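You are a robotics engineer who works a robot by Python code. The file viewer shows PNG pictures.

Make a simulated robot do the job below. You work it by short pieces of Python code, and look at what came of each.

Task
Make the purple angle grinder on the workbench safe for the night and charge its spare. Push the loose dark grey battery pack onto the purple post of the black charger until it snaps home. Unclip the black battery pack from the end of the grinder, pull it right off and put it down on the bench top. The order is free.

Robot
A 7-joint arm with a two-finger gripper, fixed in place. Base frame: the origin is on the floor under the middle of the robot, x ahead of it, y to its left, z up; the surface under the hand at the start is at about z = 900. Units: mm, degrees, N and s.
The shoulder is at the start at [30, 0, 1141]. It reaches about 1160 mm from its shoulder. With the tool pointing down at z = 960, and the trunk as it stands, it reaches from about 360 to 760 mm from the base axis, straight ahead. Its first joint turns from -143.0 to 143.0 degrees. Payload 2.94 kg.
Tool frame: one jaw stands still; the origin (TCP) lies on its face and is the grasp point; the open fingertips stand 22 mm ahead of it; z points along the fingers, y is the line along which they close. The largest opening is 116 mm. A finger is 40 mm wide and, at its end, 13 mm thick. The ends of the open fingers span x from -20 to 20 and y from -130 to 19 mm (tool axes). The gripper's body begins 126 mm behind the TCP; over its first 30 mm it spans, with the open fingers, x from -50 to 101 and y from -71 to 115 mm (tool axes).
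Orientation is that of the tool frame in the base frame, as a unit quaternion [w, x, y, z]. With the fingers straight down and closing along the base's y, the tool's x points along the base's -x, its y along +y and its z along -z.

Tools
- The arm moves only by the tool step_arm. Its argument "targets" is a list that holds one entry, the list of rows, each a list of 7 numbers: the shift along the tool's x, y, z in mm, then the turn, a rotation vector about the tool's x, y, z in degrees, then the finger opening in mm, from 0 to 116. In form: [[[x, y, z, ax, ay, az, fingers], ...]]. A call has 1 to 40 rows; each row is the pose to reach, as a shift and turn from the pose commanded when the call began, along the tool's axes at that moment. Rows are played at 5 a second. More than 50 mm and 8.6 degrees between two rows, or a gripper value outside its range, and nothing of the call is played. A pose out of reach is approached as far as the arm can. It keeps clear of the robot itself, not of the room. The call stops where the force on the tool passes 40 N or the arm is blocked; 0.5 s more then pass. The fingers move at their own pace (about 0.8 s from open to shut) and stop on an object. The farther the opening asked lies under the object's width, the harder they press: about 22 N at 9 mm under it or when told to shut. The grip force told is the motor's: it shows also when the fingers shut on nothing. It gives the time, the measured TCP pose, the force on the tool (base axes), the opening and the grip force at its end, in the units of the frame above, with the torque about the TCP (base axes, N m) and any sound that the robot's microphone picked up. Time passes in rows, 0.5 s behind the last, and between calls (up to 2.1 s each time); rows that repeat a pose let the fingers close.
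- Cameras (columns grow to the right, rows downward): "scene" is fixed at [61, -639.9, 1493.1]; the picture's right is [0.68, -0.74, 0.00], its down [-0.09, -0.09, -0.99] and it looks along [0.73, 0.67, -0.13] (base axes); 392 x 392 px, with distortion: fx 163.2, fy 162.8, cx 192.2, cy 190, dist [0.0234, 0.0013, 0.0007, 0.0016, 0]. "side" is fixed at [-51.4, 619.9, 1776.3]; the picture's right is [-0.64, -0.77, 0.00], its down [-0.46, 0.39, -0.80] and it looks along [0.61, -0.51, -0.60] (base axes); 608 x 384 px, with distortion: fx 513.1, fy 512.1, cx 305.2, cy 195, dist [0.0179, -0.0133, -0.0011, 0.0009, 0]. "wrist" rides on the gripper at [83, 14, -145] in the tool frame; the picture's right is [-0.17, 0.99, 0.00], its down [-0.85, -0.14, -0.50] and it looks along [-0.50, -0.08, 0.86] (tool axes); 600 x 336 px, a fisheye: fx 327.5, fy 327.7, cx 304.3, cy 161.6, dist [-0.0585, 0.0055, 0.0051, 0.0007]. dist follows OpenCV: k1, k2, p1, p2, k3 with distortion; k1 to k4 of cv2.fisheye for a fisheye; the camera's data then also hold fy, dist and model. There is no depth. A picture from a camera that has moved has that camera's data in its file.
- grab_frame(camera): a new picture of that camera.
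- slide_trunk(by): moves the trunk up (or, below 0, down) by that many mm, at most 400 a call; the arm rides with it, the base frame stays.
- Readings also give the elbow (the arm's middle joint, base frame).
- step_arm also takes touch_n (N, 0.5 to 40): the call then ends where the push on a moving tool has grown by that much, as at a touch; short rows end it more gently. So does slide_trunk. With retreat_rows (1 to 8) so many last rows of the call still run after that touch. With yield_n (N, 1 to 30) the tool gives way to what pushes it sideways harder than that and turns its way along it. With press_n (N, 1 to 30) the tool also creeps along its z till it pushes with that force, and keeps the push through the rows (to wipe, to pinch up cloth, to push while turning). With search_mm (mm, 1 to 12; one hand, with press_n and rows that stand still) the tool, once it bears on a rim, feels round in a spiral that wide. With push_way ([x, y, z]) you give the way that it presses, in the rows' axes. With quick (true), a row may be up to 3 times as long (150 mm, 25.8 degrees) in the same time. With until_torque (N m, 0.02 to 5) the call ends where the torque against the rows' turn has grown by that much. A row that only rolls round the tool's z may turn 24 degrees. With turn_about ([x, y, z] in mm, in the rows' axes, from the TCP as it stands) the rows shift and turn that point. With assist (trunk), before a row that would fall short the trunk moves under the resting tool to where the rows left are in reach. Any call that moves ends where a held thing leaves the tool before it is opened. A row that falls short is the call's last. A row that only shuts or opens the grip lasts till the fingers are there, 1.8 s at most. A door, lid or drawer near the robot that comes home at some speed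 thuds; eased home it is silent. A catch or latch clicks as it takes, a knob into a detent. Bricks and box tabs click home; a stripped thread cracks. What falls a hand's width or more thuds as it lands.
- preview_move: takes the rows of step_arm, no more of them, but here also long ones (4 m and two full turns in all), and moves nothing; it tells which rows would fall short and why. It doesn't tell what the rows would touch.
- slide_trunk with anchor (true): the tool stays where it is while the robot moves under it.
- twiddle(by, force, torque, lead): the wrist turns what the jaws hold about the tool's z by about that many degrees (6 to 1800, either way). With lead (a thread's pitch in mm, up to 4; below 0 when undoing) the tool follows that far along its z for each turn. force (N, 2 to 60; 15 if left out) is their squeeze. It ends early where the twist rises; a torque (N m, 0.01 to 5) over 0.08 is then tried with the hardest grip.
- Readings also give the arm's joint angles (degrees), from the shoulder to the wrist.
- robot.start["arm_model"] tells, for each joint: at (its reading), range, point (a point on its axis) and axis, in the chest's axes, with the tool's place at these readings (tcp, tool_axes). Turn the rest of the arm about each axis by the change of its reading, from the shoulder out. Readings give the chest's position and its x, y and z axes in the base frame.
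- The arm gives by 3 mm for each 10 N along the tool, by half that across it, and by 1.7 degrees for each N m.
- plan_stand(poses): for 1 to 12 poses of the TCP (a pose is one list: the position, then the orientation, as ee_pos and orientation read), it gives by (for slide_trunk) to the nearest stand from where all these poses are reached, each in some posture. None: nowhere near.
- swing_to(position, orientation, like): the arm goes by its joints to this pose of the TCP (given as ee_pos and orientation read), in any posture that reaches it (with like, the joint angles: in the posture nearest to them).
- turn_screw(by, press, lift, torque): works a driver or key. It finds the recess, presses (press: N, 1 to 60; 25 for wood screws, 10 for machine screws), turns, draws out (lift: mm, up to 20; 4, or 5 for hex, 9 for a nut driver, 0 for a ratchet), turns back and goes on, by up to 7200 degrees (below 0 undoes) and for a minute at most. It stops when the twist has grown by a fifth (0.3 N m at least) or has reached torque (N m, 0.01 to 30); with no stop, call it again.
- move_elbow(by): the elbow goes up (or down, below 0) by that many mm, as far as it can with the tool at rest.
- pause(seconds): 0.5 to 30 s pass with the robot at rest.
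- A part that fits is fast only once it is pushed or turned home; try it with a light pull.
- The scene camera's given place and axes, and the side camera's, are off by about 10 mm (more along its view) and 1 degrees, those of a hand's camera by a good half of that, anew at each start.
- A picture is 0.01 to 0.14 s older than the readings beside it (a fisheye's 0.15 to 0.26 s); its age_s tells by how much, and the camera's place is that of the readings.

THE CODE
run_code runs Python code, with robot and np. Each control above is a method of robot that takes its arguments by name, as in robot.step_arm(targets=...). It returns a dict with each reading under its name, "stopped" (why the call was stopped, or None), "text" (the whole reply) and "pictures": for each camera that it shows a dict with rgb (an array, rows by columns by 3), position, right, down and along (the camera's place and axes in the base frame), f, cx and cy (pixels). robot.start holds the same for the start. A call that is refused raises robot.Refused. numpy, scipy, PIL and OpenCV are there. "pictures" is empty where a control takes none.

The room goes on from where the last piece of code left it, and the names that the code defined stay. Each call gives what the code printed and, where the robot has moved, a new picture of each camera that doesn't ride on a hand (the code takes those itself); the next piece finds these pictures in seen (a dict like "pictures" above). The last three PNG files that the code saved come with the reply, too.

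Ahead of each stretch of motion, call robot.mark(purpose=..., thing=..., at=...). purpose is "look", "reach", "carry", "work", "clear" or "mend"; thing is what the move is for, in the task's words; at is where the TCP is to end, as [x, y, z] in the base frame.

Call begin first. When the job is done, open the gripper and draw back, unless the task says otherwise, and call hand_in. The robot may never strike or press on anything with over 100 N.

Request:
begin()

```text
The code runs in /workdir/runs/start0.
time: 0.0
ee_pos: [612.4, -287.6, 1221.9]
orientation: [-0.002, 0.001, 1.0, 0.002]
ft_force: [-0.1, -0.1, 0.1]
moment: [0.0, 0.02, 0.01]
finger_gap: 116.0
finger_force: 0.1
joint angles: [15.0, 18.8, 6.9, 4.8, -7.9, 34.6, -28.5]
elbow: [410.6, -175.1, 1536.4]
trunk travel left (down, up): [-320.0, 170.0]
chest position: [1.8, -1.1, 1225.6]
chest axes: [[1.0, 0.0, -0.0021], [0.0, 1.0, 0.0011], [0.0021, -0.0011, 1.0]]
at 0 s; pictures: scene, side
```

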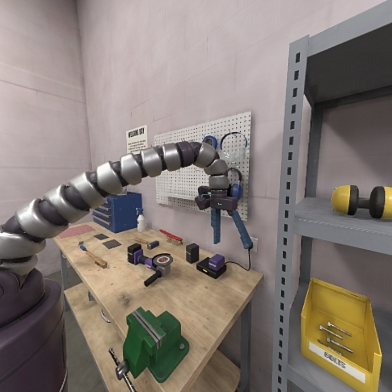

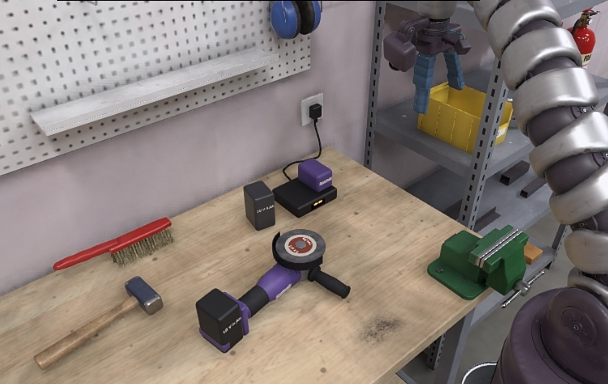

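```python
from PIL import Image
import cv2, json
print({k:v for k,v in robot.start.items() if k!='pictures'})
P={}
for c in ['scene','side','wrist']:
    r=robot.grab_frame(camera=c)
    P[c]=r['pictures'][c]
    print(c,{k:v for k,v in P[c].items() if k!='rgb'})
def save(p,name,box=None,s=3):
    im=Image.fromarray(np.asarray(p['rgb']).astype(np.uint8))
    if box: im=im.crop(box)
    im=im.resize((int(im.width*s),int(im.height*s)),Image.BICUBIC)
    im.save(name)
save(P['wrist'],'w.png',None,2)
save(P['side'],'s.png',(170,130,390,370),5)
save(P['scene'],'c.png',(110,220,250,300),8)
```

```text
{'stopped': None, 'text': 'time: 0.0\nee_pos: [612.4, -287.6, 1221.9]\norientation: [-0.002, 0.001, 1.0, 0.002]\nft_force: [-0.1, -0.1, 0.1]\nmoment: [0.0, 0.02, 0.01]\nfinger_gap: 116.0\nfinger_force: 0.1\njoint angles: [15.0, 18.8, 6.9, 4.8, -7.9, 34.6, -28.5]\nelbow: [410.6, -175.1, 1536.4]\ntrunk travel left (down, up): [-320.0, 170.0]\nchest position: [1.8, -1.1, 1225.6]\nchest axes: [[1.0, 0.0, -0.0021], [0.0, 1.0, 0.0011], [0.0021, -0.0011, 1.0]]', 'time': 0.0, 'ee_pos': [612.4, -287.6, 1221.9], 'orientation': [-0.002, 0.001, 1.0, 0.002], 'ft_force': [-0.1, -0.1, 0.1], 'moment': [0.0, 0.02, 0.01], 'finger_gap': 116.0, 'finger_force': 0.1, 'joint angles': [15.0, 18.8, 6.9, 4.8, -7.9, 34.6, -28.5], 'elbow': [410.6, -175.1, 1536.4], 'trunk travel left (down, up)': [-320.0, 170.0], 'chest position': [1.8, -1.1, 1225.6], 'chest axes': [[1.0, 0.0, -0.0021], [0.0, 1.0, 0.0011], [0.0021, -0.0011, 1.0]], 'arm_model': {'at': [15.05, 18.78, 6.94, 4.77, -7.86, 34.56, -28.52], 'range': [[-141.0, 141.0], [-24.0, 37.0], [-36.0, 36.0], [-17.0, 37.0], [-164.0, 164.0], [-39.0, 39.0], [-172.0, 172.0]], 'point': [[27.6, 1.3, -84.0], [88.5, -15.0, 119.8], [195.4, -52.2, 195.4], [406.7, -175.9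, 312.8], [464.9, -207.5, 329.1], [607.0, -284.7, 263.5], [607.1, -284.8, 203.5]], 'axis': [[0.0021, -0.0011, -1.0], [0.7789, 2.8971, -0.0016], [1.0744, -0.2897, -1.6619], [1.7778, 3.5436, 0.5315], [0.8531, -0.4638, 0.2388], [1.4329, 2.6357, 0.0004], [0.0024, -0.0012, -1.0]], 'slides': [False, False, False, False, False, False, False], 'tcp': [607.6, -285.0, 0.5], 'tool_axes': [[-1.0, 0.0002, -0.0024], [0.0003, 1.0, -0.0011], [0.0024, -0.0012, -1.0]]}}
scene {'position': array([  61. , -639.9, 1493.1]), 'right': array([ 0.6772, -0.7358,  0.    ]), 'down': array([-0.0936, -0.0862, -0.9919]), 'along': array([ 0.7298,  0.6717, -0.1273]), 'f': 163.2, 'cx': 192.2, 'cy': 190.0, 'fy': 162.8, 'dist': array([0.0234, 0.0013, 0.0007, 0.0016, 0.    ]), 'model': 'radial', 'age_s': 0.039}
side {'position': array([ -51.4,  619.9, 1776.3]), 'right': array([-0.643 , -0.7659,  0.    ]), 'down': array([-0.4624,  0.3882, -0.7972]), 'along': array([ 0.6106, -0.5125, -0.6037]), 'f': 513.1, 'cx': 305.2, 'cy': 195.0, 'fy': 512.1, 'dist': array([ 0.0179, -0.0133, -0.0011,  0.0009,  0.    ]), 'model': 'radial', 'age_s': 0.052}
wrist {'position': array([ 528.4, -272.8, 1366.7]), 'right': array([0.166 , 0.9861, 0.0013]), 'down': array([ 0.8528, -0.1442,  0.502 ]), 'along': array([ 0.4952, -0.0823, -0.8648]), 'f': 327.5, 'cx': 304.3, 'cy': 161.6, 'fy': 327.7, 'dist': array([-0.0585,  0.0055,  0.0051,  0.0007]), 'model': 'fisheye', 'age_s': 0.179}
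at 0 s; pictures: w.png, s.png, c.png
```

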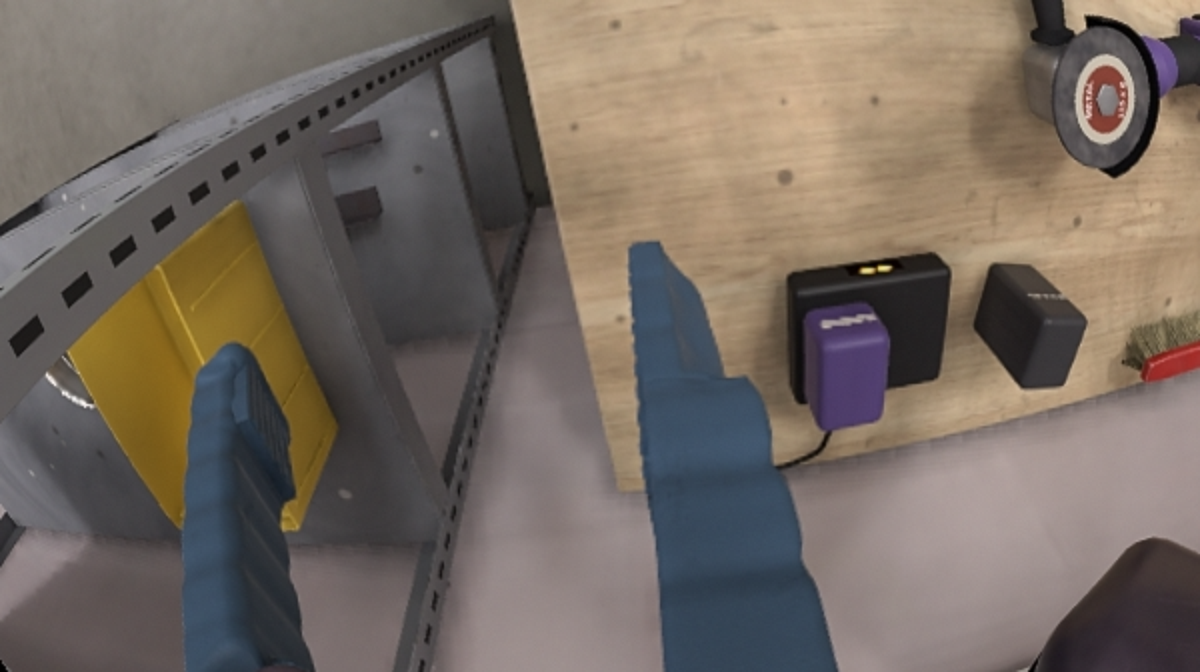

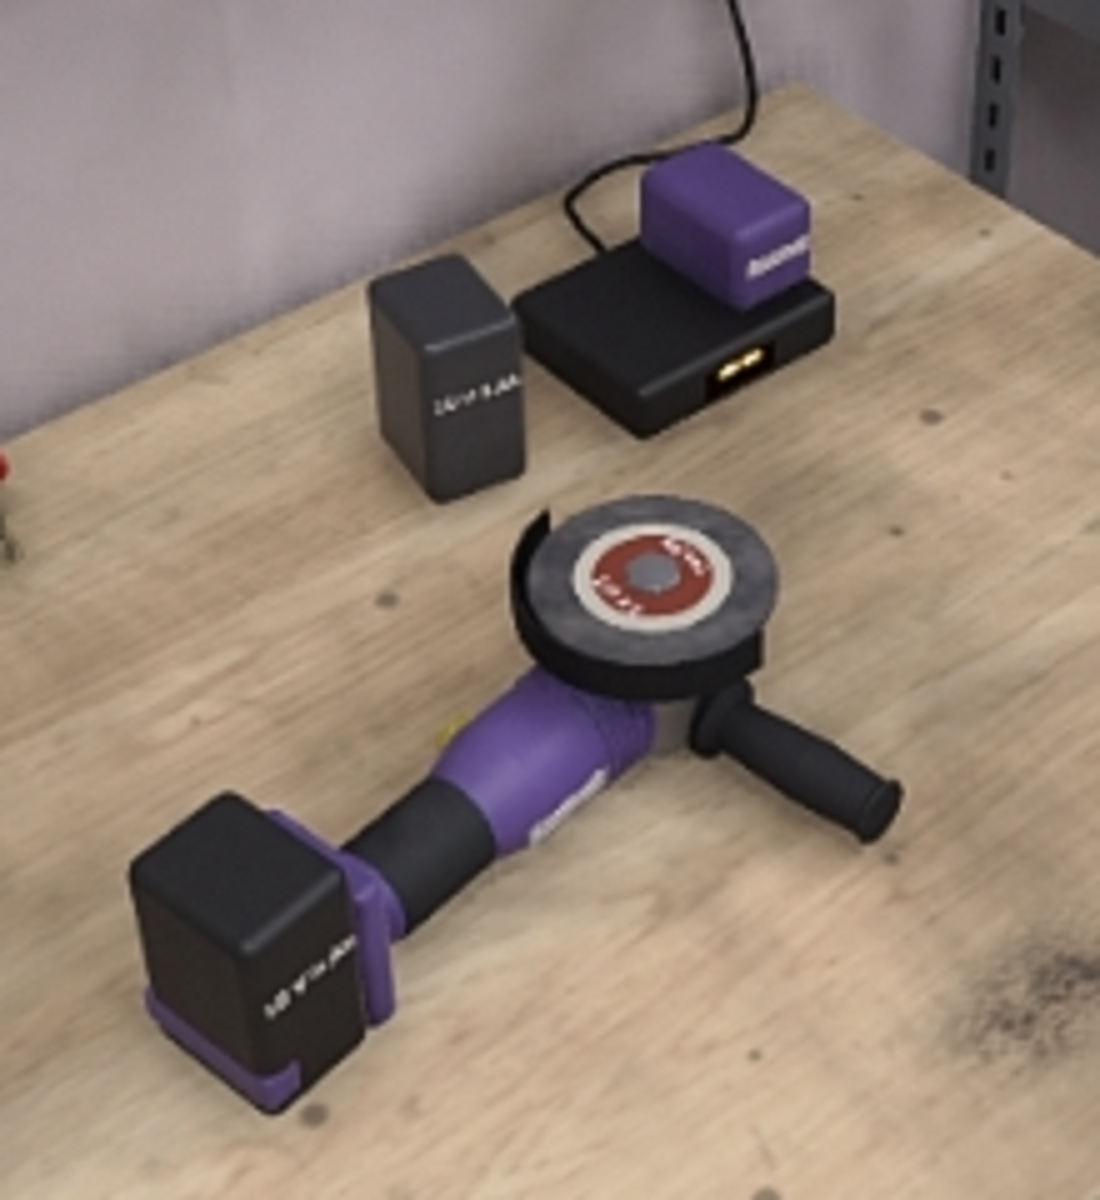

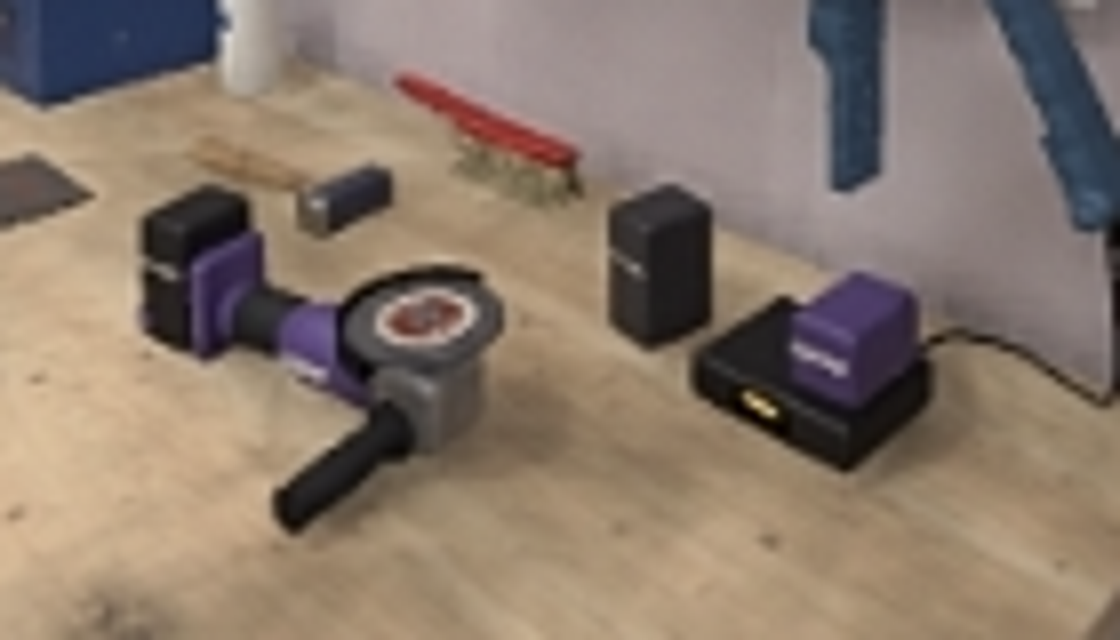

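```python
from scipy.spatial.transform import Rotation as Rot
def Kof(p): return np.array([[p['f'],0,p['cx']],[0,p.get('fy',p['f']),p['cy']],[0,0,1.]])
def Rof(p): return np.array([p['right'],p['down'],p['along']],float)
def ray(p,uv):
    pt=np.array(uv,float).reshape(1,1,2)
    if p['model']=='fisheye': n=cv2.fisheye.undistortPoints(pt,Kof(p),np.array(p['dist'],float))
    else: n=cv2.undistortPoints(pt,Kof(p),np.array(p['dist'],float))
    d=Rof(p).T@np.array([n[0,0,0],n[0,0,1],1.]); return np.array(p['position'],float),d/np.linalg.norm(d)
def proj(p,X):
    X=np.atleast_2d(np.array(X,float)); Xc=(X-p['position'])@Rof(p).T
    if p['model']=='fisheye': uv,_=cv2.fisheye.projectPoints(Xc.reshape(-1,1,3),np.zeros(3),np.zeros(3),Kof(p),np.array(p['dist'],float))
    else: uv,_=cv2.projectPoints(Xc.reshape(-1,1,3),np.zeros(3),np.zeros(3),Kof(p),np.array(p['dist'],float))
    return uv.reshape(-1,2)
def onz(p,uv,z):
    o,d=ray(p,uv); return o+d*(z-o[2])/d[2]
def tri(*obs):
    A=np.zeros((3,3));b=np.zeros(3);L=[]
    for p,uv in obs:
        o,d=ray(p,uv);M=np.eye(3)-np.outer(d,d);A+=M;b+=M@o;L.append((o,M))
    X=np.linalg.solve(A,b); return X.round(1),[round(float(np.linalg.norm(M@(X-o))),1) for o,M in L]
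np.set_printoptions(suppress=True,precision=2)
def avg(c,n=8):
    ps=[robot.grab_frame(camera=c)['pictures'][c] for i in range(n)]
    p=dict(ps[-1]); p['rgb']=np.mean([np.asarray(q['rgb'],float) for q in ps],axis=0); return p
def sv(p,name,box=None,s=3,gam=1.0):
    a=np.clip(np.asarray(p['rgb'],float)/255,0,1)**gam*255
    im=Image.fromarray(a.astype(np.uint8))
    if box: im=im.crop(box)
    im=im.resize((int(im.width*s),int(im.height*s)),Image.BICUBIC); im.save(name)
P0={c:avg(c) for c in ['scene','side','wrist']}
sv(P0['wrist'],'w.png',(380,110,560,230),7,0.6)
sv(P0['side'],'s.png',(235,150,345,240),10,0.6)
sv(P0['side'],'c.png',(185,270,285,360),10,0.6)
```

```text
at 0 s; pictures: w.png, s.png, c.png
```

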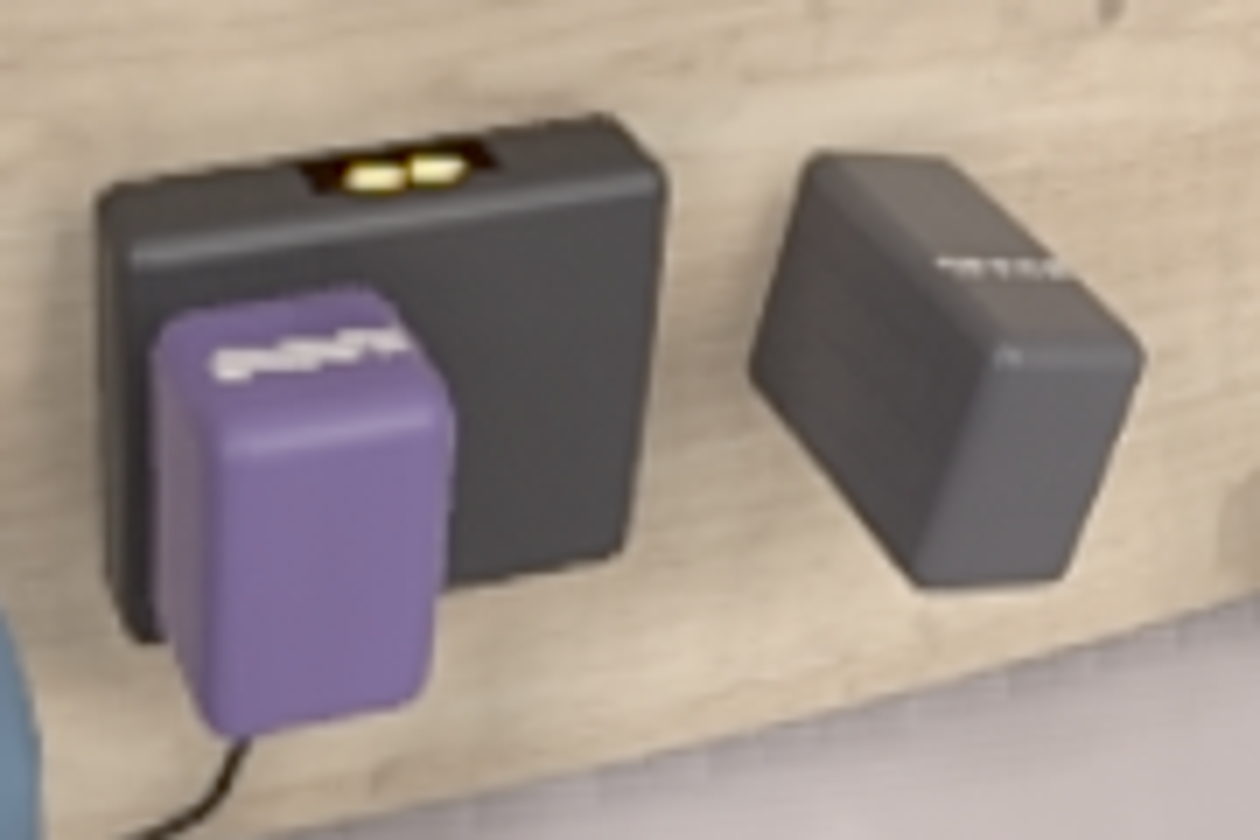

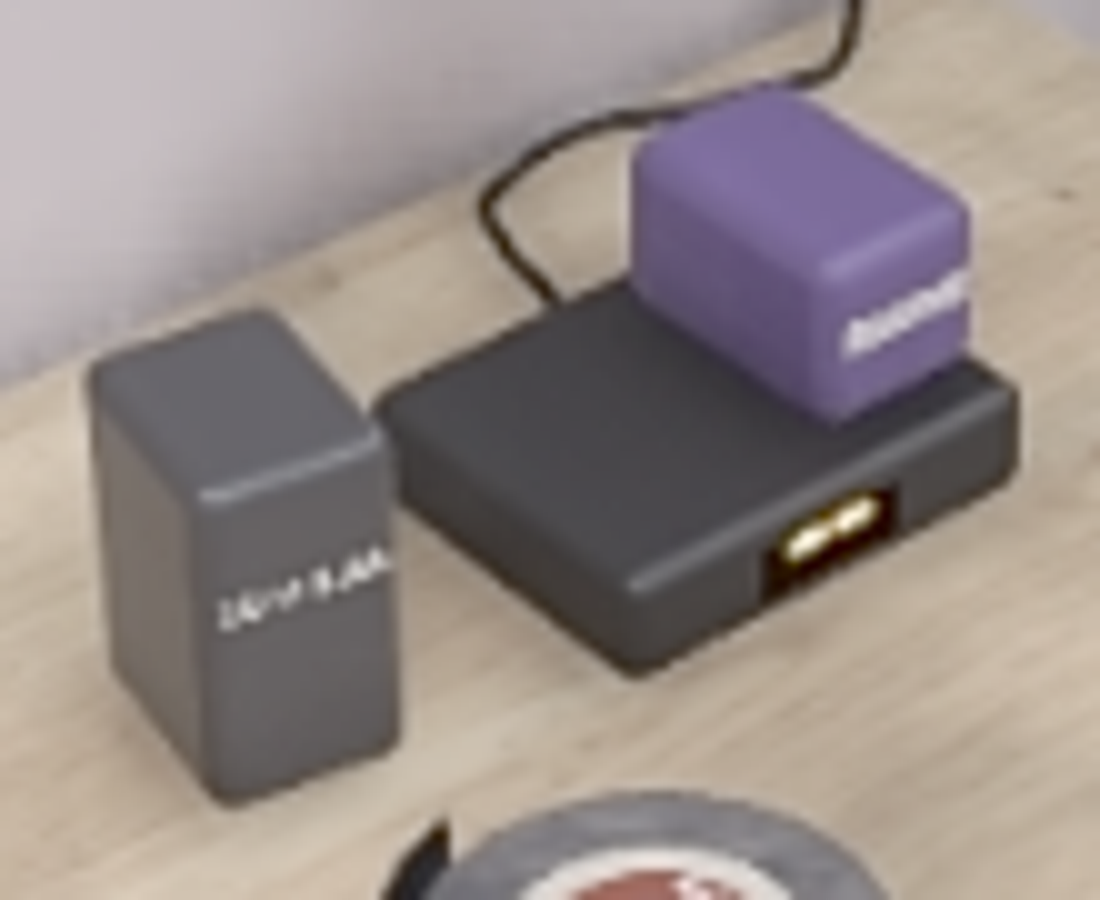

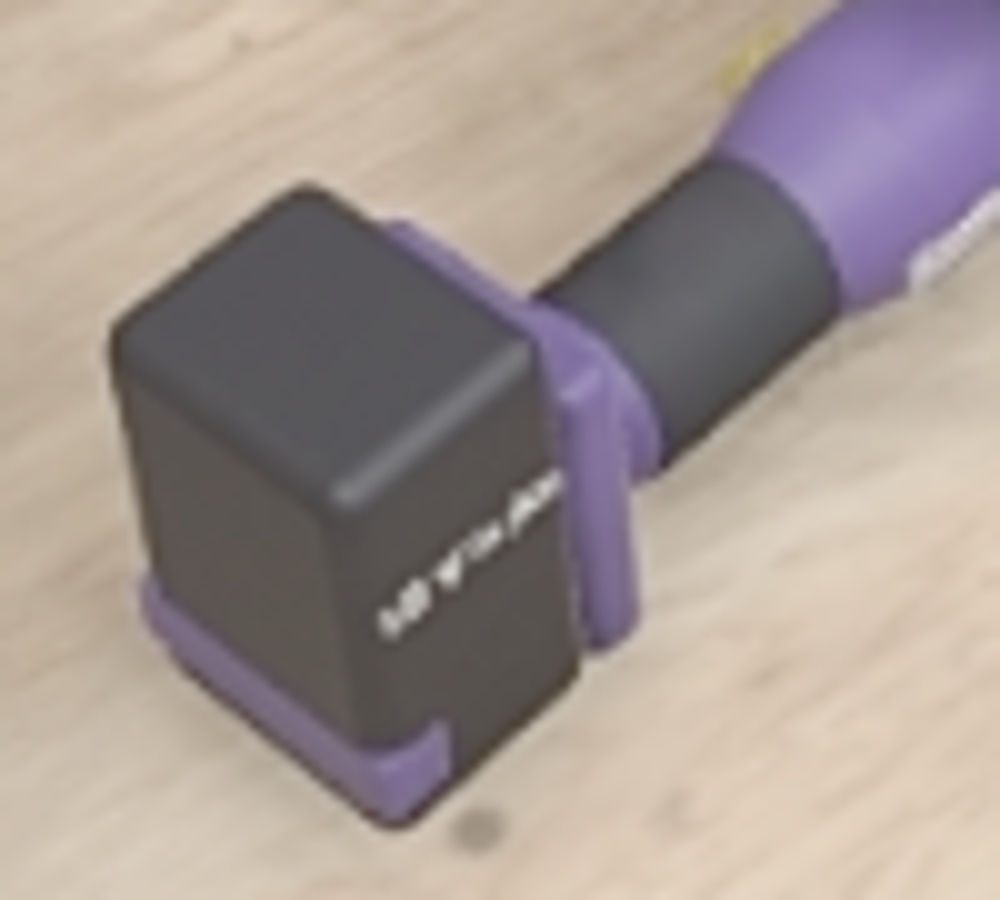

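```python
def cr(box,s): return lambda x,y:(box[0]+(x+.5)/s-.5,box[1]+(y+.5)/s-.5)
w=cr((380,110),7); s=cr((235,150),10); g=cr((185,270),10); c=cr((110,220),8)
W,S,C=P0['wrist'],P0['side'],P0['scene']
print('pack top')
for a,b in [((995,345),(388,432)),((1145,348),(205,500)),((1063,582),(82,365)),((915,590),(262,303))]:
    print(tri((W,w(*a)),(S,s(*b))))
print('pack bottom')
for a,b in [((812,150),(402,745)),((945,155),(225,812))]:
    print(tri((W,w(*a)),(S,s(*b))))
print('post top')
for a,b in [((220,440),(975,205)),((455,400),(825,278)),((428,702),(628,150)),((215,745),(778,75))]:
    print(tri((W,w(*a)),(S,s(*b))))
print('base top')
for a,b in [((128,262),(1022,385)),((668,178),(635,590)),((625,555),(368,405))]:
    print(tri((W,w(*a)),(S,s(*b))))
print('base bottom')
for a,b in [((98,190),(1018,472)),((610,110),(635,685))]:
    print(tri((W,w(*a)),(S,s(*b))))
print('grinder pack top')
for a,b in [((340,505),(138,218)),((540,345),(180,235)),((305,175),(250,197)),((103,340),(208,183))]:
    print(tri((S,g(*a)),(C,c(*b))))
for a in [(398,838),(585,675),(160,650)]: print(onz(S,g(*a),900))
print('disc',tri((S,(170+652/5,130+572/5)),(C,c(425,320)),(W,(1107/2,99/2))))
```

```text
pack top
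(array([ 783.8,   22.9, 1008.7]), [0.4, 0.4])
(array([ 792.1,   73.5, 1008.3]), [1.3, 1.3])
(array([ 857.8,   64.6, 1008.1]), [0.9, 0.9])
(array([ 849.2,   14. , 1008.3]), [0.3, 0.3])
pack bottom
(array([781.8,  26. , 910.9]), [2.2, 2.2])
(array([791.5,  75.1, 907.9]), [1.3, 1.3])
post top
(array([ 776.5, -166.5, 1000.1]), [2.9, 2.9])
(array([ 777.5, -114.4,  998.8]), [2.5, 2.5])
(array([ 857.8, -113.8,  998.3]), [2.0, 2.0])
(array([ 855.4, -165.7, 1002. ]), [1.8, 1.8])
base top
(array([ 763. , -172.3,  945.8]), [4.4, 4.4])
(array([764.3, -37.1, 942.3]), [3.7, 3.7])
(array([874.7, -34.7, 939.5]), [2.0, 2.0])
base bottom
(array([ 761.2, -171.3,  916.5]), [3.5, 3.5])
(array([763.2, -36.7, 909.8]), [2.6, 2.6])
grinder pack top
(array([ 520.2,  344.2, 1004.2]), [11.8, 11.8])
(array([ 529.2,  293.5, 1003.6]), [11.5, 11.5])
(array([ 595.2,  305.8, 1006.4]), [10.3, 10.3])
(array([ 585.6,  357.6, 1005. ]), [9.8, 9.8])
[535.15 339.63 900.  ]
[543.87 288.31 900.  ]
[605.94 352.35 900.  ]
disc (array([608.4,  82.9, 984.3]), [6.6, 14.7, 10.6])
at 0 s; pictures: none, as the robot has not moved
```

```python
print('bench corner',tri((W,(618/2,491/2)),(S,(170+800/5,130+85/5))))
for uv in [(800/2,466/2),(1000/2,420/2),(1190/2,373/2)]: print(onz(W,uv,905))
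print('earmuff',tri((S,(295,18)),(C,(235,186))))
print('plug',tri((S,(316,110)),(C,(250,245))))
def Rtool(yaw):  # yaw = heading of tool x in base
    a=np.radians(yaw); x=np.array([np.cos(a),np.sin(a),0]); z=np.array([0,0,-1.]); return np.column_stack([x,np.cross(z,x),z])
def quat(R): q=Rot.from_matrix(R).as_quat(); return [float(q[3]),float(q[0]),float(q[1]),float(q[2])]
def Rq(q): return Rot.from_quat([q[1],q[2],q[3],q[0]]).as_matrix()
poses=[[535,318,965]+quat(Rtool(-80)),[535,318,1080]+quat(Rtool(-80)),[520,400,965]+quat(Rtool(-80)),[788,48,965]+quat(Rtool(-98)),[788,48,1060]+quat(Rtool(-98)),[784,-88,995]+quat(Rtool(-90)),[784,-88,1100]+quat(Rtool(-90))]
print(robot.plan_stand(poses=poses)['text'])
print(robot.plan_stand(poses=poses[:3])['text'])
print(robot.plan_stand(poses=poses[3:])['text'])
sv(S,'s.png',None,2.5);sv(C,'c.png',None,3); sv(C,'w.png',(120,235,180,290),16,0.6)
```

```text
bench corner (array([ 970.5, -338.4,  912.9]), [3.5, 3.5])
[ 986.19 -156.44  905.  ]
[981.4   77.89 905.  ]
[995.52 426.82 905.  ]
earmuff (array([ 932. , -173.5, 1379.3]), [15.6, 15.6])
plug (array([ 960.8, -273. , 1059.2]), [7.3, 7.3])
by: None
by: 0.0
by: None
at 0 s; pictures: scene, side, s.png, c.png, w.png
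```

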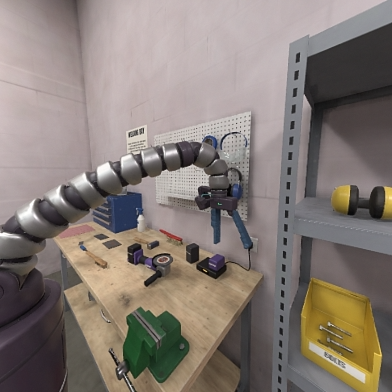

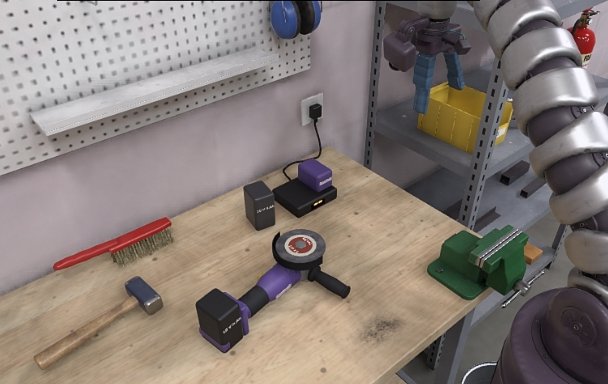

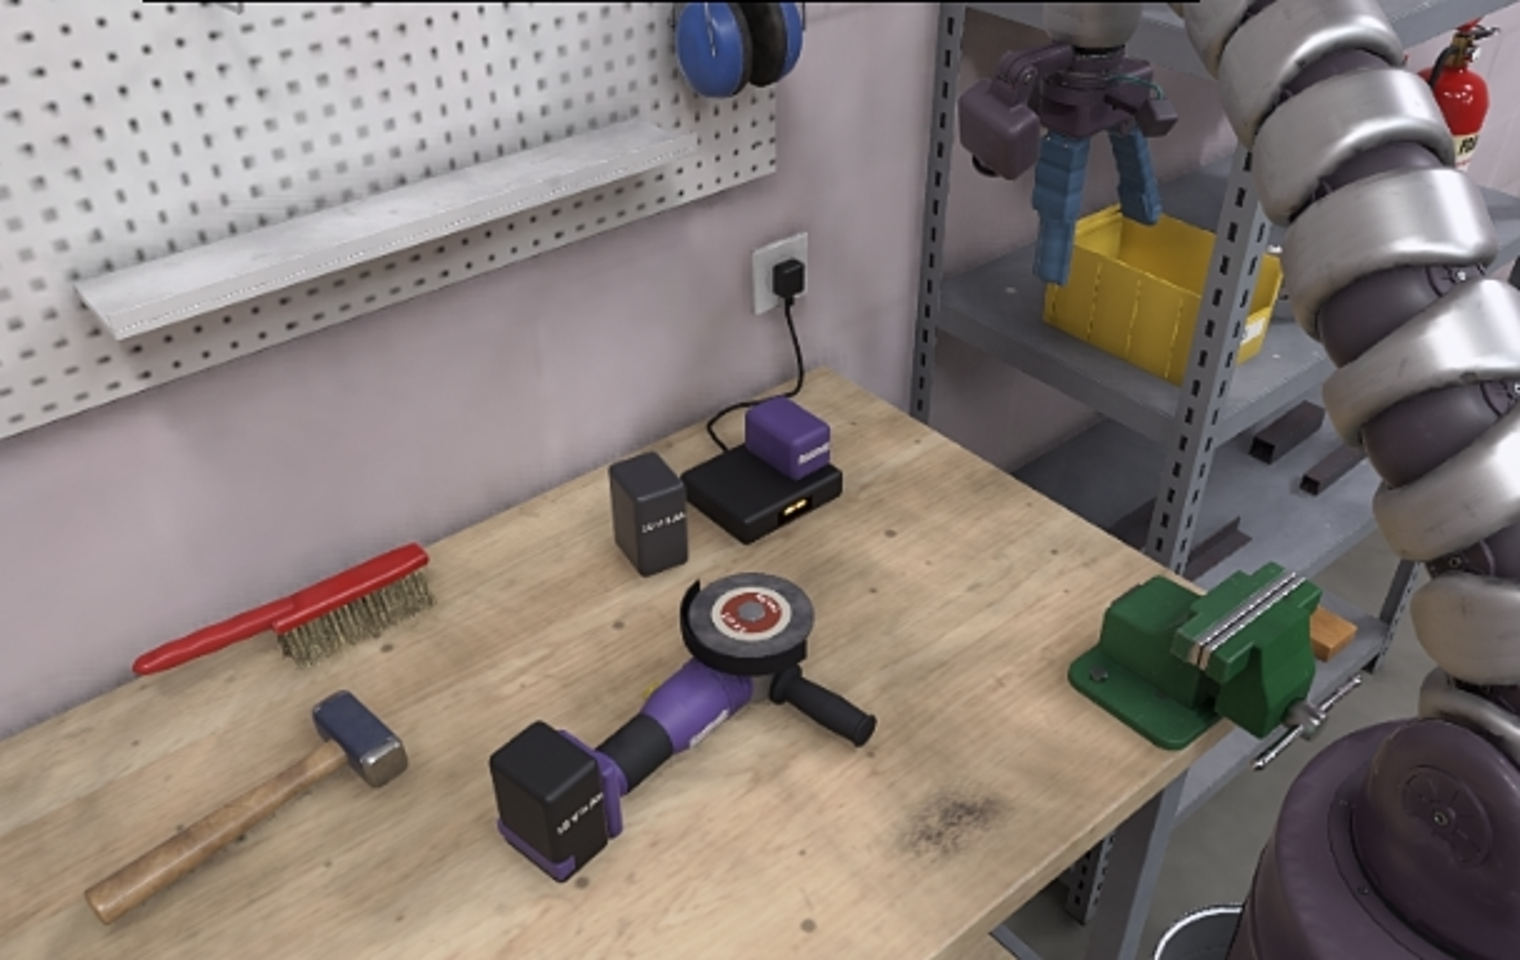

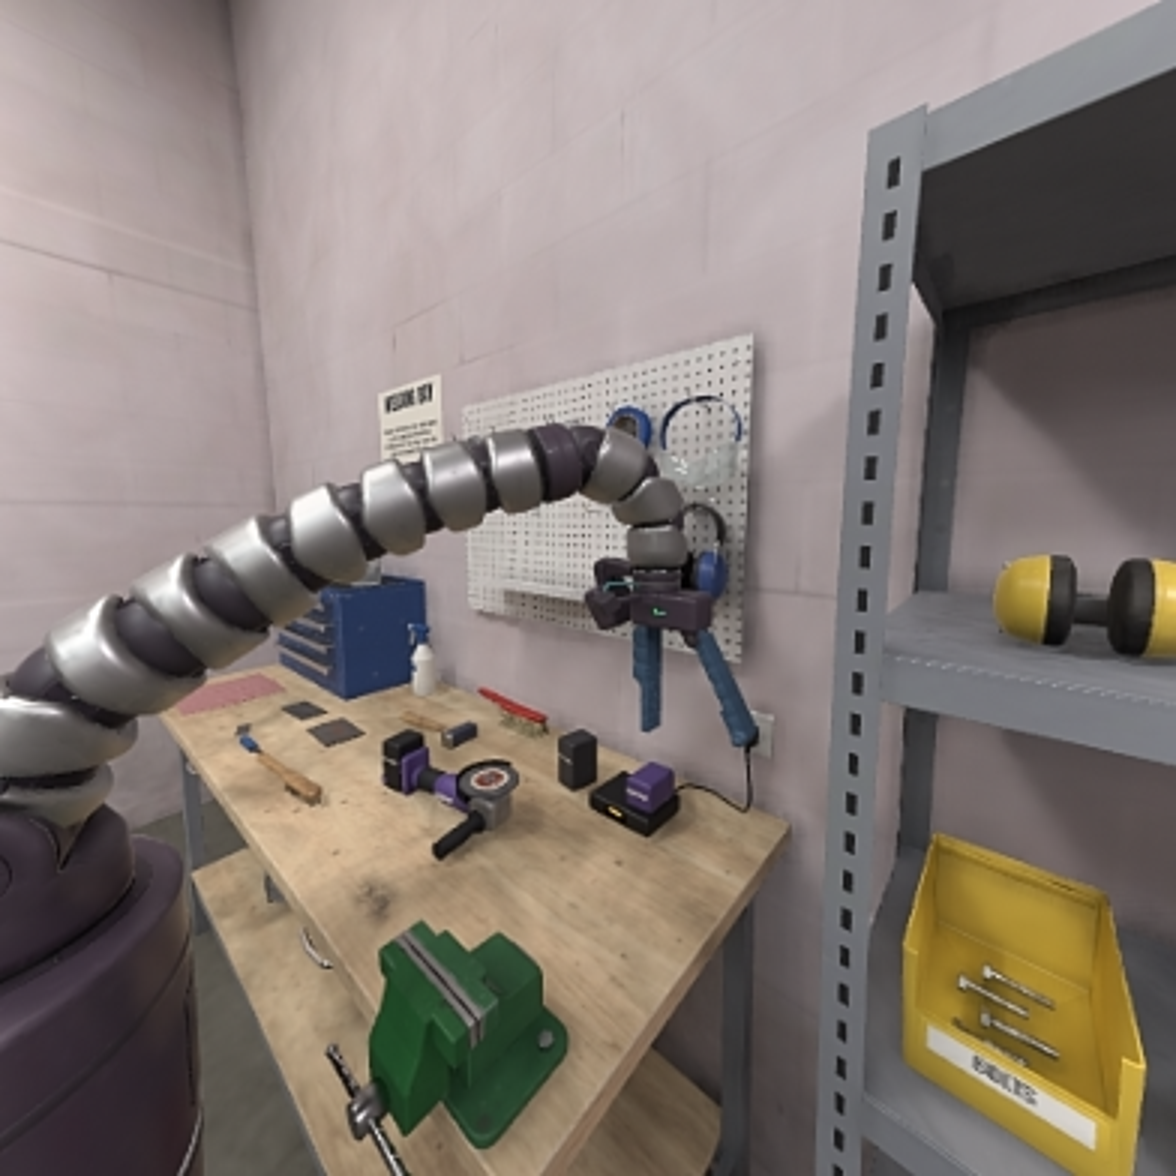

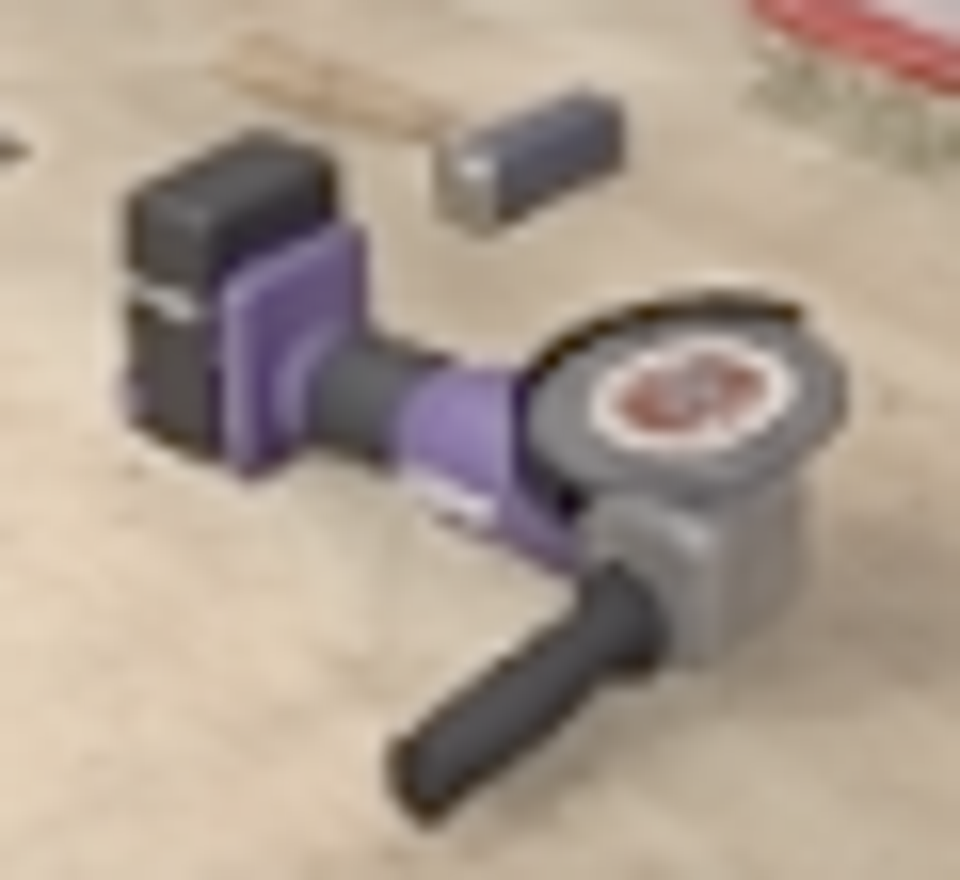

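```python
def onx(p,uv,x):
    o,d=ray(p,uv); return o+d*(x-o[0])/d[0]
a=onx(S,(78/2.5,288/2.5),965); b=onx(S,(645/2.5,120/2.5),965); print(a,b)
print(onz(S,(120/2.5,338/2.5),a[2]),onz(S,(697/2.5,152/2.5),a[2]))
def Rlean(yaw,pitch,about=90):
    ax=np.array([np.cos(np.radians(about)),np.sin(np.radians(about)),0])
    return Rot.from_rotvec(-np.radians(pitch)*ax).as_matrix()@Rtool(yaw)
for x in [760,770,780,790]:
    print(x,[robot.plan_stand(poses=[[x,48,z]+quat(Rtool(-98))])['text'] for z in (965,1020)])
for pit in [0,5,10,15,20,30,45,60,90]:
    print(pit,Rlean(180,pit)[:,2],robot.plan_stand(poses=[[824,70,990]+quat(Rlean(172,pit,82)),[824,70,1060]+quat(Rlean(172,pit,82)),[818,-62,1020]+quat(Rlean(180,pit)),[818,-62,1100]+quat(Rlean(180,pit))])['text'],
      robot.plan_stand(poses=[[788,48,970]+quat(Rlean(-98,pit,82)),[784,-88,1000]+quat(Rlean(-90,pit)),[784,-88,1080]+quat(Rlean(-90,pit))])['text'])
```

```text
[ 965.    456.3  1299.93] [ 965.    -81.21 1300.62]
[ 867.32  457.1  1299.93] [ 870.25  -72.77 1299.93]
760 ['by: 0.0', 'by: 100.0']
770 ['by: None', 'by: None']
780 ['by: None', 'by: None']
790 ['by: None', 'by: None']
0 [ 0.  0. -1.] by: None by: None
5 [ 0.09 -0.   -1.  ] by: None by: None
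10 [ 0.17 -0.   -0.98] by: None by: 100.0
15 [ 0.26 -0.   -0.97] by: 100.0 by: 0.0
20 [ 0.34 -0.   -0.94] by: 100.0 by: 0.0
30 [ 0.5  -0.   -0.87] by: 0.0 by: 0.0
45 [ 0.71 -0.   -0.71] by: 0.0 by: 0.0
60 [ 0.87 -0.   -0.5 ] by: 0.0 by: 0.0
90 [ 1. -0. -0.] by: 0.0 by: 0.0
at 0 s; pictures: scene, side
```

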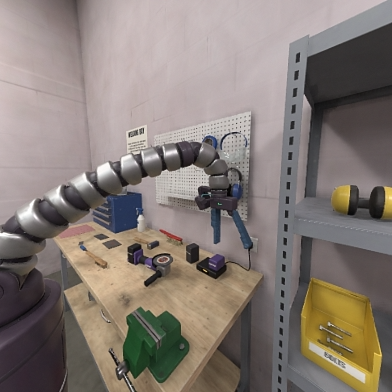

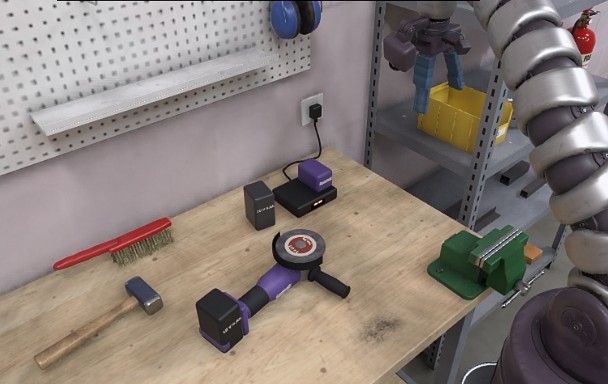

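```python
from scipy.spatial.transform import Slerp
from scipy.interpolate import PchipInterpolator
cmd={'p':np.array(robot.start['ee_pos']),'R':Rq(robot.start['orientation']),'g':116.}
last=robot.start
def rows_for(wps,v=40,wd=6.5,nmin=2):
    # wps: list of (p,R,g); one smooth path through them
    ps=[cmd['p']]+[np.array(a[0],float) for a in wps]; Rs=[cmd['R']]+[a[1] for a in wps]; gs=[cmd['g']]+[a[2] for a in wps]
    t=[0]
    for i in range(1,len(ps)):
        t.append(t[-1]+max(np.linalg.norm(ps[i]-ps[i-1])/v,np.degrees(Rot.from_matrix(Rs[i-1].T@Rs[i]).magnitude())/wd,1e-3))
    n=max(nmin,int(np.ceil(t[-1]*1.25))); u=np.arange(1,n+1)/n; u=0.5*u+0.5*(3*u**2-2*u**3); tt=np.clip(u*t[-1],0,t[-1])
    Pp=PchipInterpolator(t,np.array(ps))(tt); RR=Slerp(t,Rot.from_matrix(Rs))(tt); gg=np.interp(tt,t,gs)
    return [[*map(float,cmd['R'].T@(Pp[i]-cmd['p'])),*map(float,np.degrees(Rot.from_matrix(cmd['R'].T@RR[i].as_matrix()).as_rotvec())),float(gg[i])] for i in range(n)]
def go(wps,v=40,wd=6.5,nmin=2,hold=0,**kw):
    global last
    rows=rows_for(wps,v,wd,nmin); rows+= [rows[-1]]*hold
    r=robot.step_arm(targets=[rows],**kw); last=r
    cmd['g']=float(wps[-1][2])
    if r['stopped']: cmd['p']=np.array(r['ee_pos']); cmd['R']=Rq(r['orientation'])
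    else: cmd['p']=np.array(wps[-1][0],float); cmd['R']=wps[-1][1]
    print(r['text']); print('stopped:',r['stopped'],'| rot err',np.degrees(Rot.from_matrix(Rq(r['orientation'])@wps[-1][1].T).as_rotvec()))
    return r
WV=[]
def shot():
    p=avg('wrist',6); p['ee']=np.array(last['ee_pos']); p['R']=Rq(last['orientation']); WV.append(p); return p
W['ee']=cmd['p'].copy();W['R']=cmd['R'].copy();WV.append(W)
print(robot.preview_move(targets=[rows_for([([600,-60,1175],Rtool(205),116),([525,316,1075],Rtool(280),95)])])['text'])
robot.mark(purpose='reach',thing='black battery pack',at=[525,316,1075])
r=go([([600,-60,1175],Rtool(205),116)])
p=shot(); sv(p,'w.png',None,2.5,0.8)
```

```text
every row is in reach
time: 2.8
ee_pos: [598.2, -59.4, 1176.0]
orientation: [0.0, -0.215, 0.977, -0.003]
ft_force: [0.3, -1.1, 1.0]
moment: [0.03, -0.02, -0.03]
finger_gap: 116.0
finger_force: 0.1
joint angles: [3.9, 12.8, 1.5, 16.4, -2.7, 25.2, -30.0]
elbow: [387.1, -37.2, 1576.5]
joints allow a turn about the tool's z of: [200.0, -140.0]
trunk travel left (down, up): [-320.0, 170.0]
chest position: [2.5, -0.2, 1225.1]
chest axes: [[1.0, 0.0, -0.0018], [0.0, 1.0, 0.0002], [0.0018, -0.0002, 1.0]]
stopped: None | rot err [-0.34 -0.07 -0.18]
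at 3 s; pictures: scene, side, w.png
```

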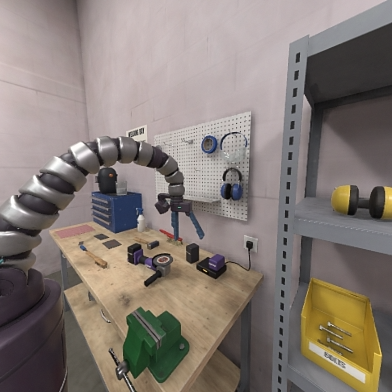

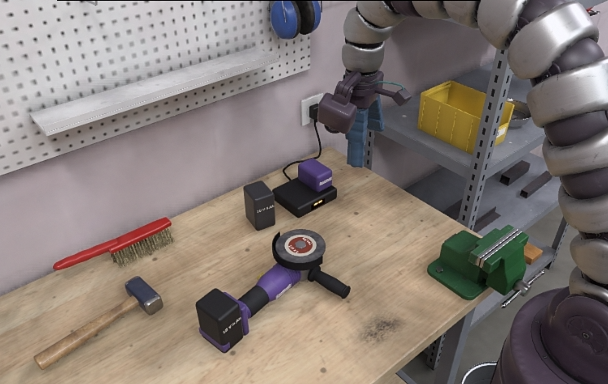

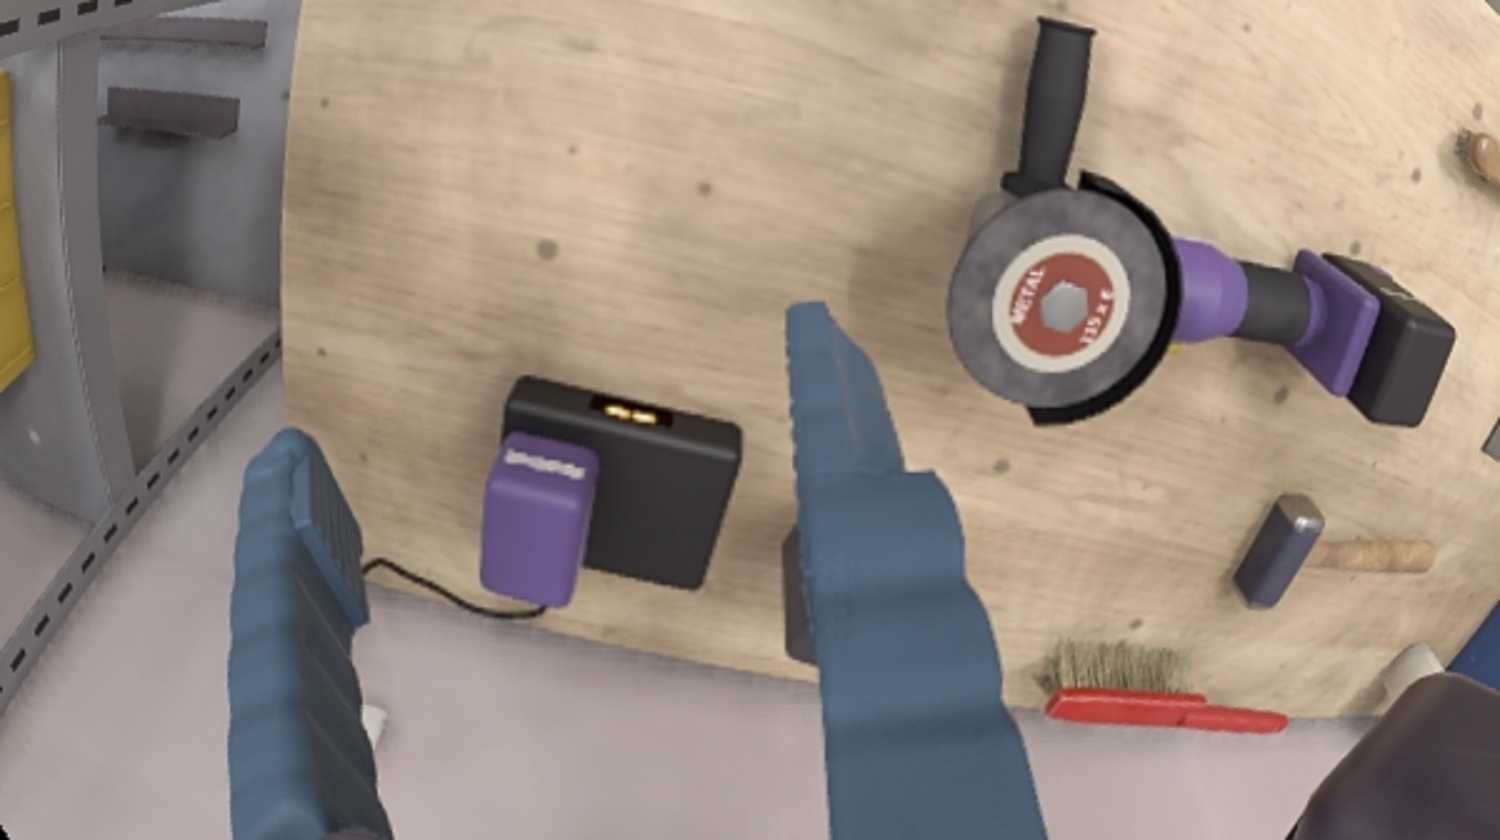

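```python
r=go([([522,310,1075],Rtool(280),95)])
p=shot(); sv(p,'w.png',None,2.5,0.7)
```

```text
time: 7.0
ee_pos: [521.7, 309.3, 1074.0]
orientation: [0.001, 0.766, -0.642, 0.002]
ft_force: [0.6, -0.5, -0.1]
moment: [-0.02, 0.02, -0.02]
finger_gap: 94.7
finger_force: 0.1
joint angles: [-31.3, 15.4, -1.0, 18.3, 1.3, 20.2, -67.9]
elbow: [362.2, 214.5, 1518.2]
joints allow a turn about the tool's z of: [240.0, -110.0]
trunk travel left (down, up): [-320.0, 170.0]
chest position: [1.7, 2.3, 1224.7]
chest axes: [[1.0, 0.0, -0.0018], [0.0, 1.0, -0.0012], [0.0018, 0.0012, 1.0]]
stopped: None | rot err [-0.24 -0.1   0.07]
at 7 s; pictures: scene, side, w.png
```

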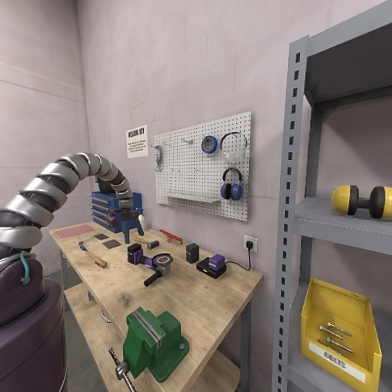

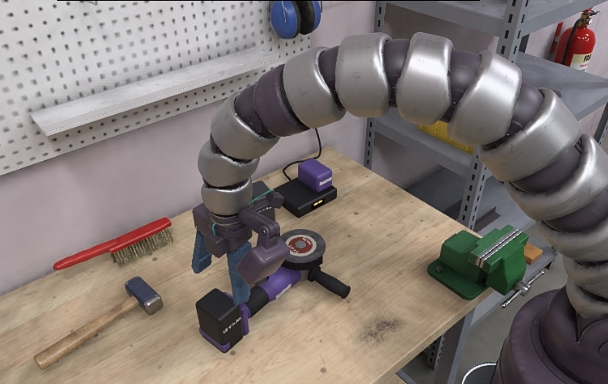

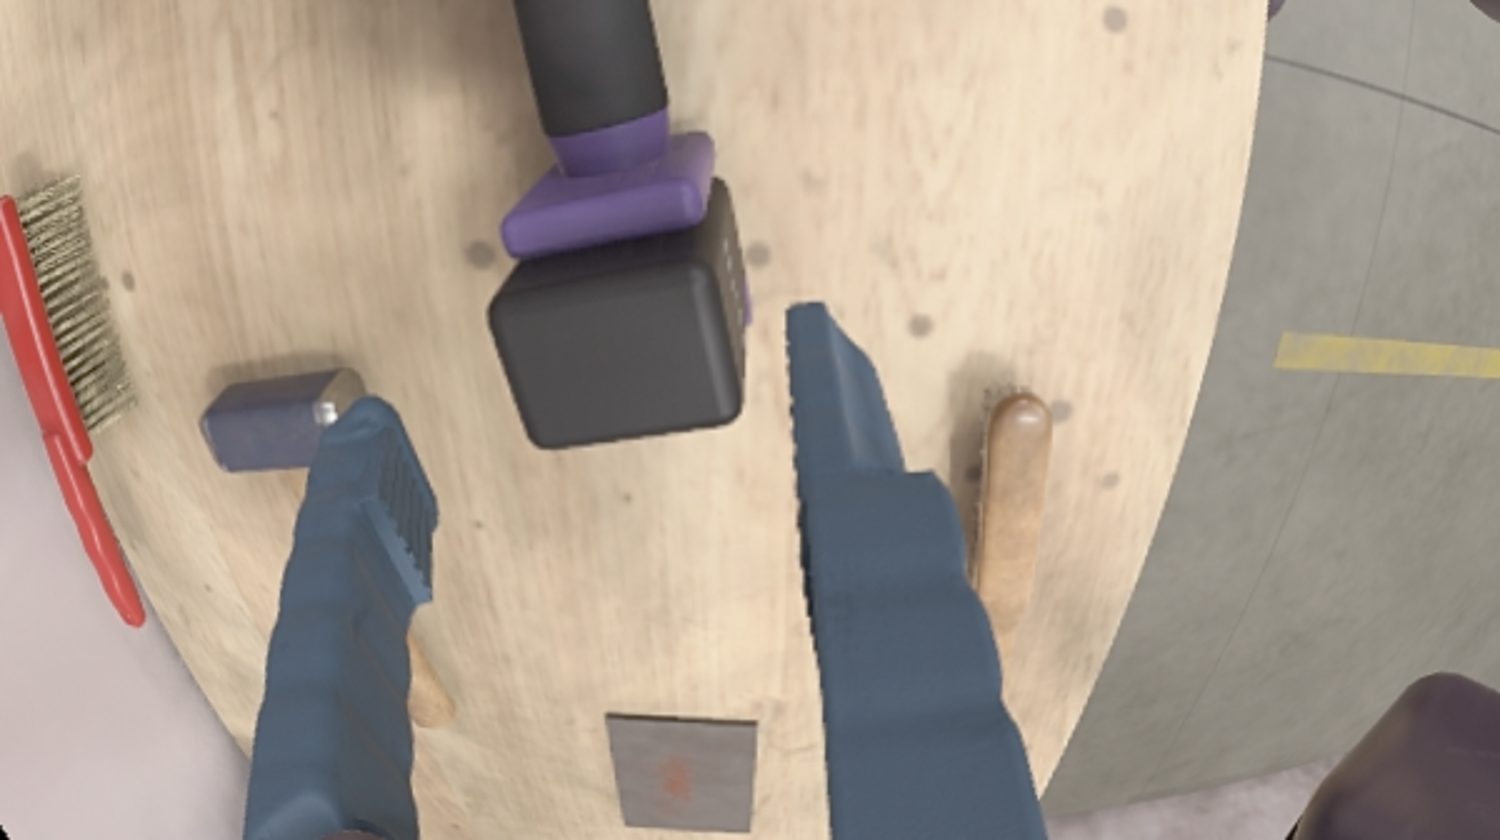

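```python
from scipy.optimize import least_squares
from scipy import ndimage as ndi
def refine(p,uv,s,r=4):
    a=np.asarray(p['rgb'],float).mean(2); u=(np.array(uv,float)+.5)/s-.5
    for it in range(4):
        x0,y0=np.round(u).astype(int); ys,xs=np.mgrid[max(0,y0-r-2):y0+r+3,x0-r-2:x0+r+3]; pa=a[ys,xs]
        d=np.hypot(xs-u[0],ys-u[1]); bg=np.median(pa[d>r]); wt=np.clip(bg-pa,0,None)*(d<=r+.5); wt=np.clip(wt-0.35*wt.max(),0,None)
        u=np.array([(wt*xs).sum(),(wt*ys).sum()])/wt.sum()
    return u
kn={ 'a':[(0,(785,177)),(1,(547,249)),('S',(890,533))],
 'b':[(0,(875,100)),(1,(704,188)),('S',(872,590))],
 'c':[(0,(784,101)),(1,(573,149))],
 'd':[(0,(615,24)),('S',(1054,551))],
 'e':[(0,(574,127)),(1,(325,103))],
 'f':[(0,(1077,221)),(1,(1001,466)),('S',(618,624))],
 'g':[(0,(620,318)),(1,(322,352))],
 'h':[(1,(1281,395)),(2,(481,254))],
 'i':[(1,(1355,247)),(2,(758,254)),('S',(581,883))],
 'j':[(1,(1416,175)),(2,(920,325))],
 'k':[(1,(1135,623)),(2,(127,281)),('S',(386,648))],
 'l':[(2,(1114,19)),('S',(807,929))],
 'm':[(1,(1477,110)),(2,(1060,410))]}
OB=[]
for k,l in kn.items():
    out=[]
    for v,uv in l:
        p=S if v=='S' else WV[v]; u=refine(p,uv,2 if v==0 else 2.5,3 if v=='S' else 4)
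        if k!='m': OB.append((k,v,u))
        out.append(onz(p,u,900)[:2].round(1))
    print(k,out)
```

```text
a [array([ 690.4, -163.9]), array([ 689.1, -160.1]), array([ 685.6, -177.1])]
b [array([635.9, -85.9]), array([634.1, -82.3]), array([630.5, -98.1])]
c [array([ 630.7, -160.1]), array([ 629.2, -156.7])]
d [array([ 558.4, -273.2]), array([ 551.6, -288.1])]
e [array([ 628.9, -315.1]), array([ 627.5, -312.5])]
f [array([758.9, 138.9]), array([756.8, 142.7]), array([755.8, 131. ])]
g [array([ 792.6, -307.6]), array([ 792. , -304.3])]
h [array([647.7, 331.3]), array([642.1, 336.8])]
i [array([529.5, 335. ]), array([522.6, 339.8]), array([526.6, 326.3])]
j [array([457.9, 366.7]), array([451.6, 370.9])]
k [array([870.8, 328.3]), array([868.1, 337. ]), array([873.4, 321.7])]
l [array([377.4, 227.5]), array([379.7, 213.3])]
m [array([383.6, 410.4]), array([382. , 415.5])]
at 7 s; pictures: none, as the robot has not moved
```

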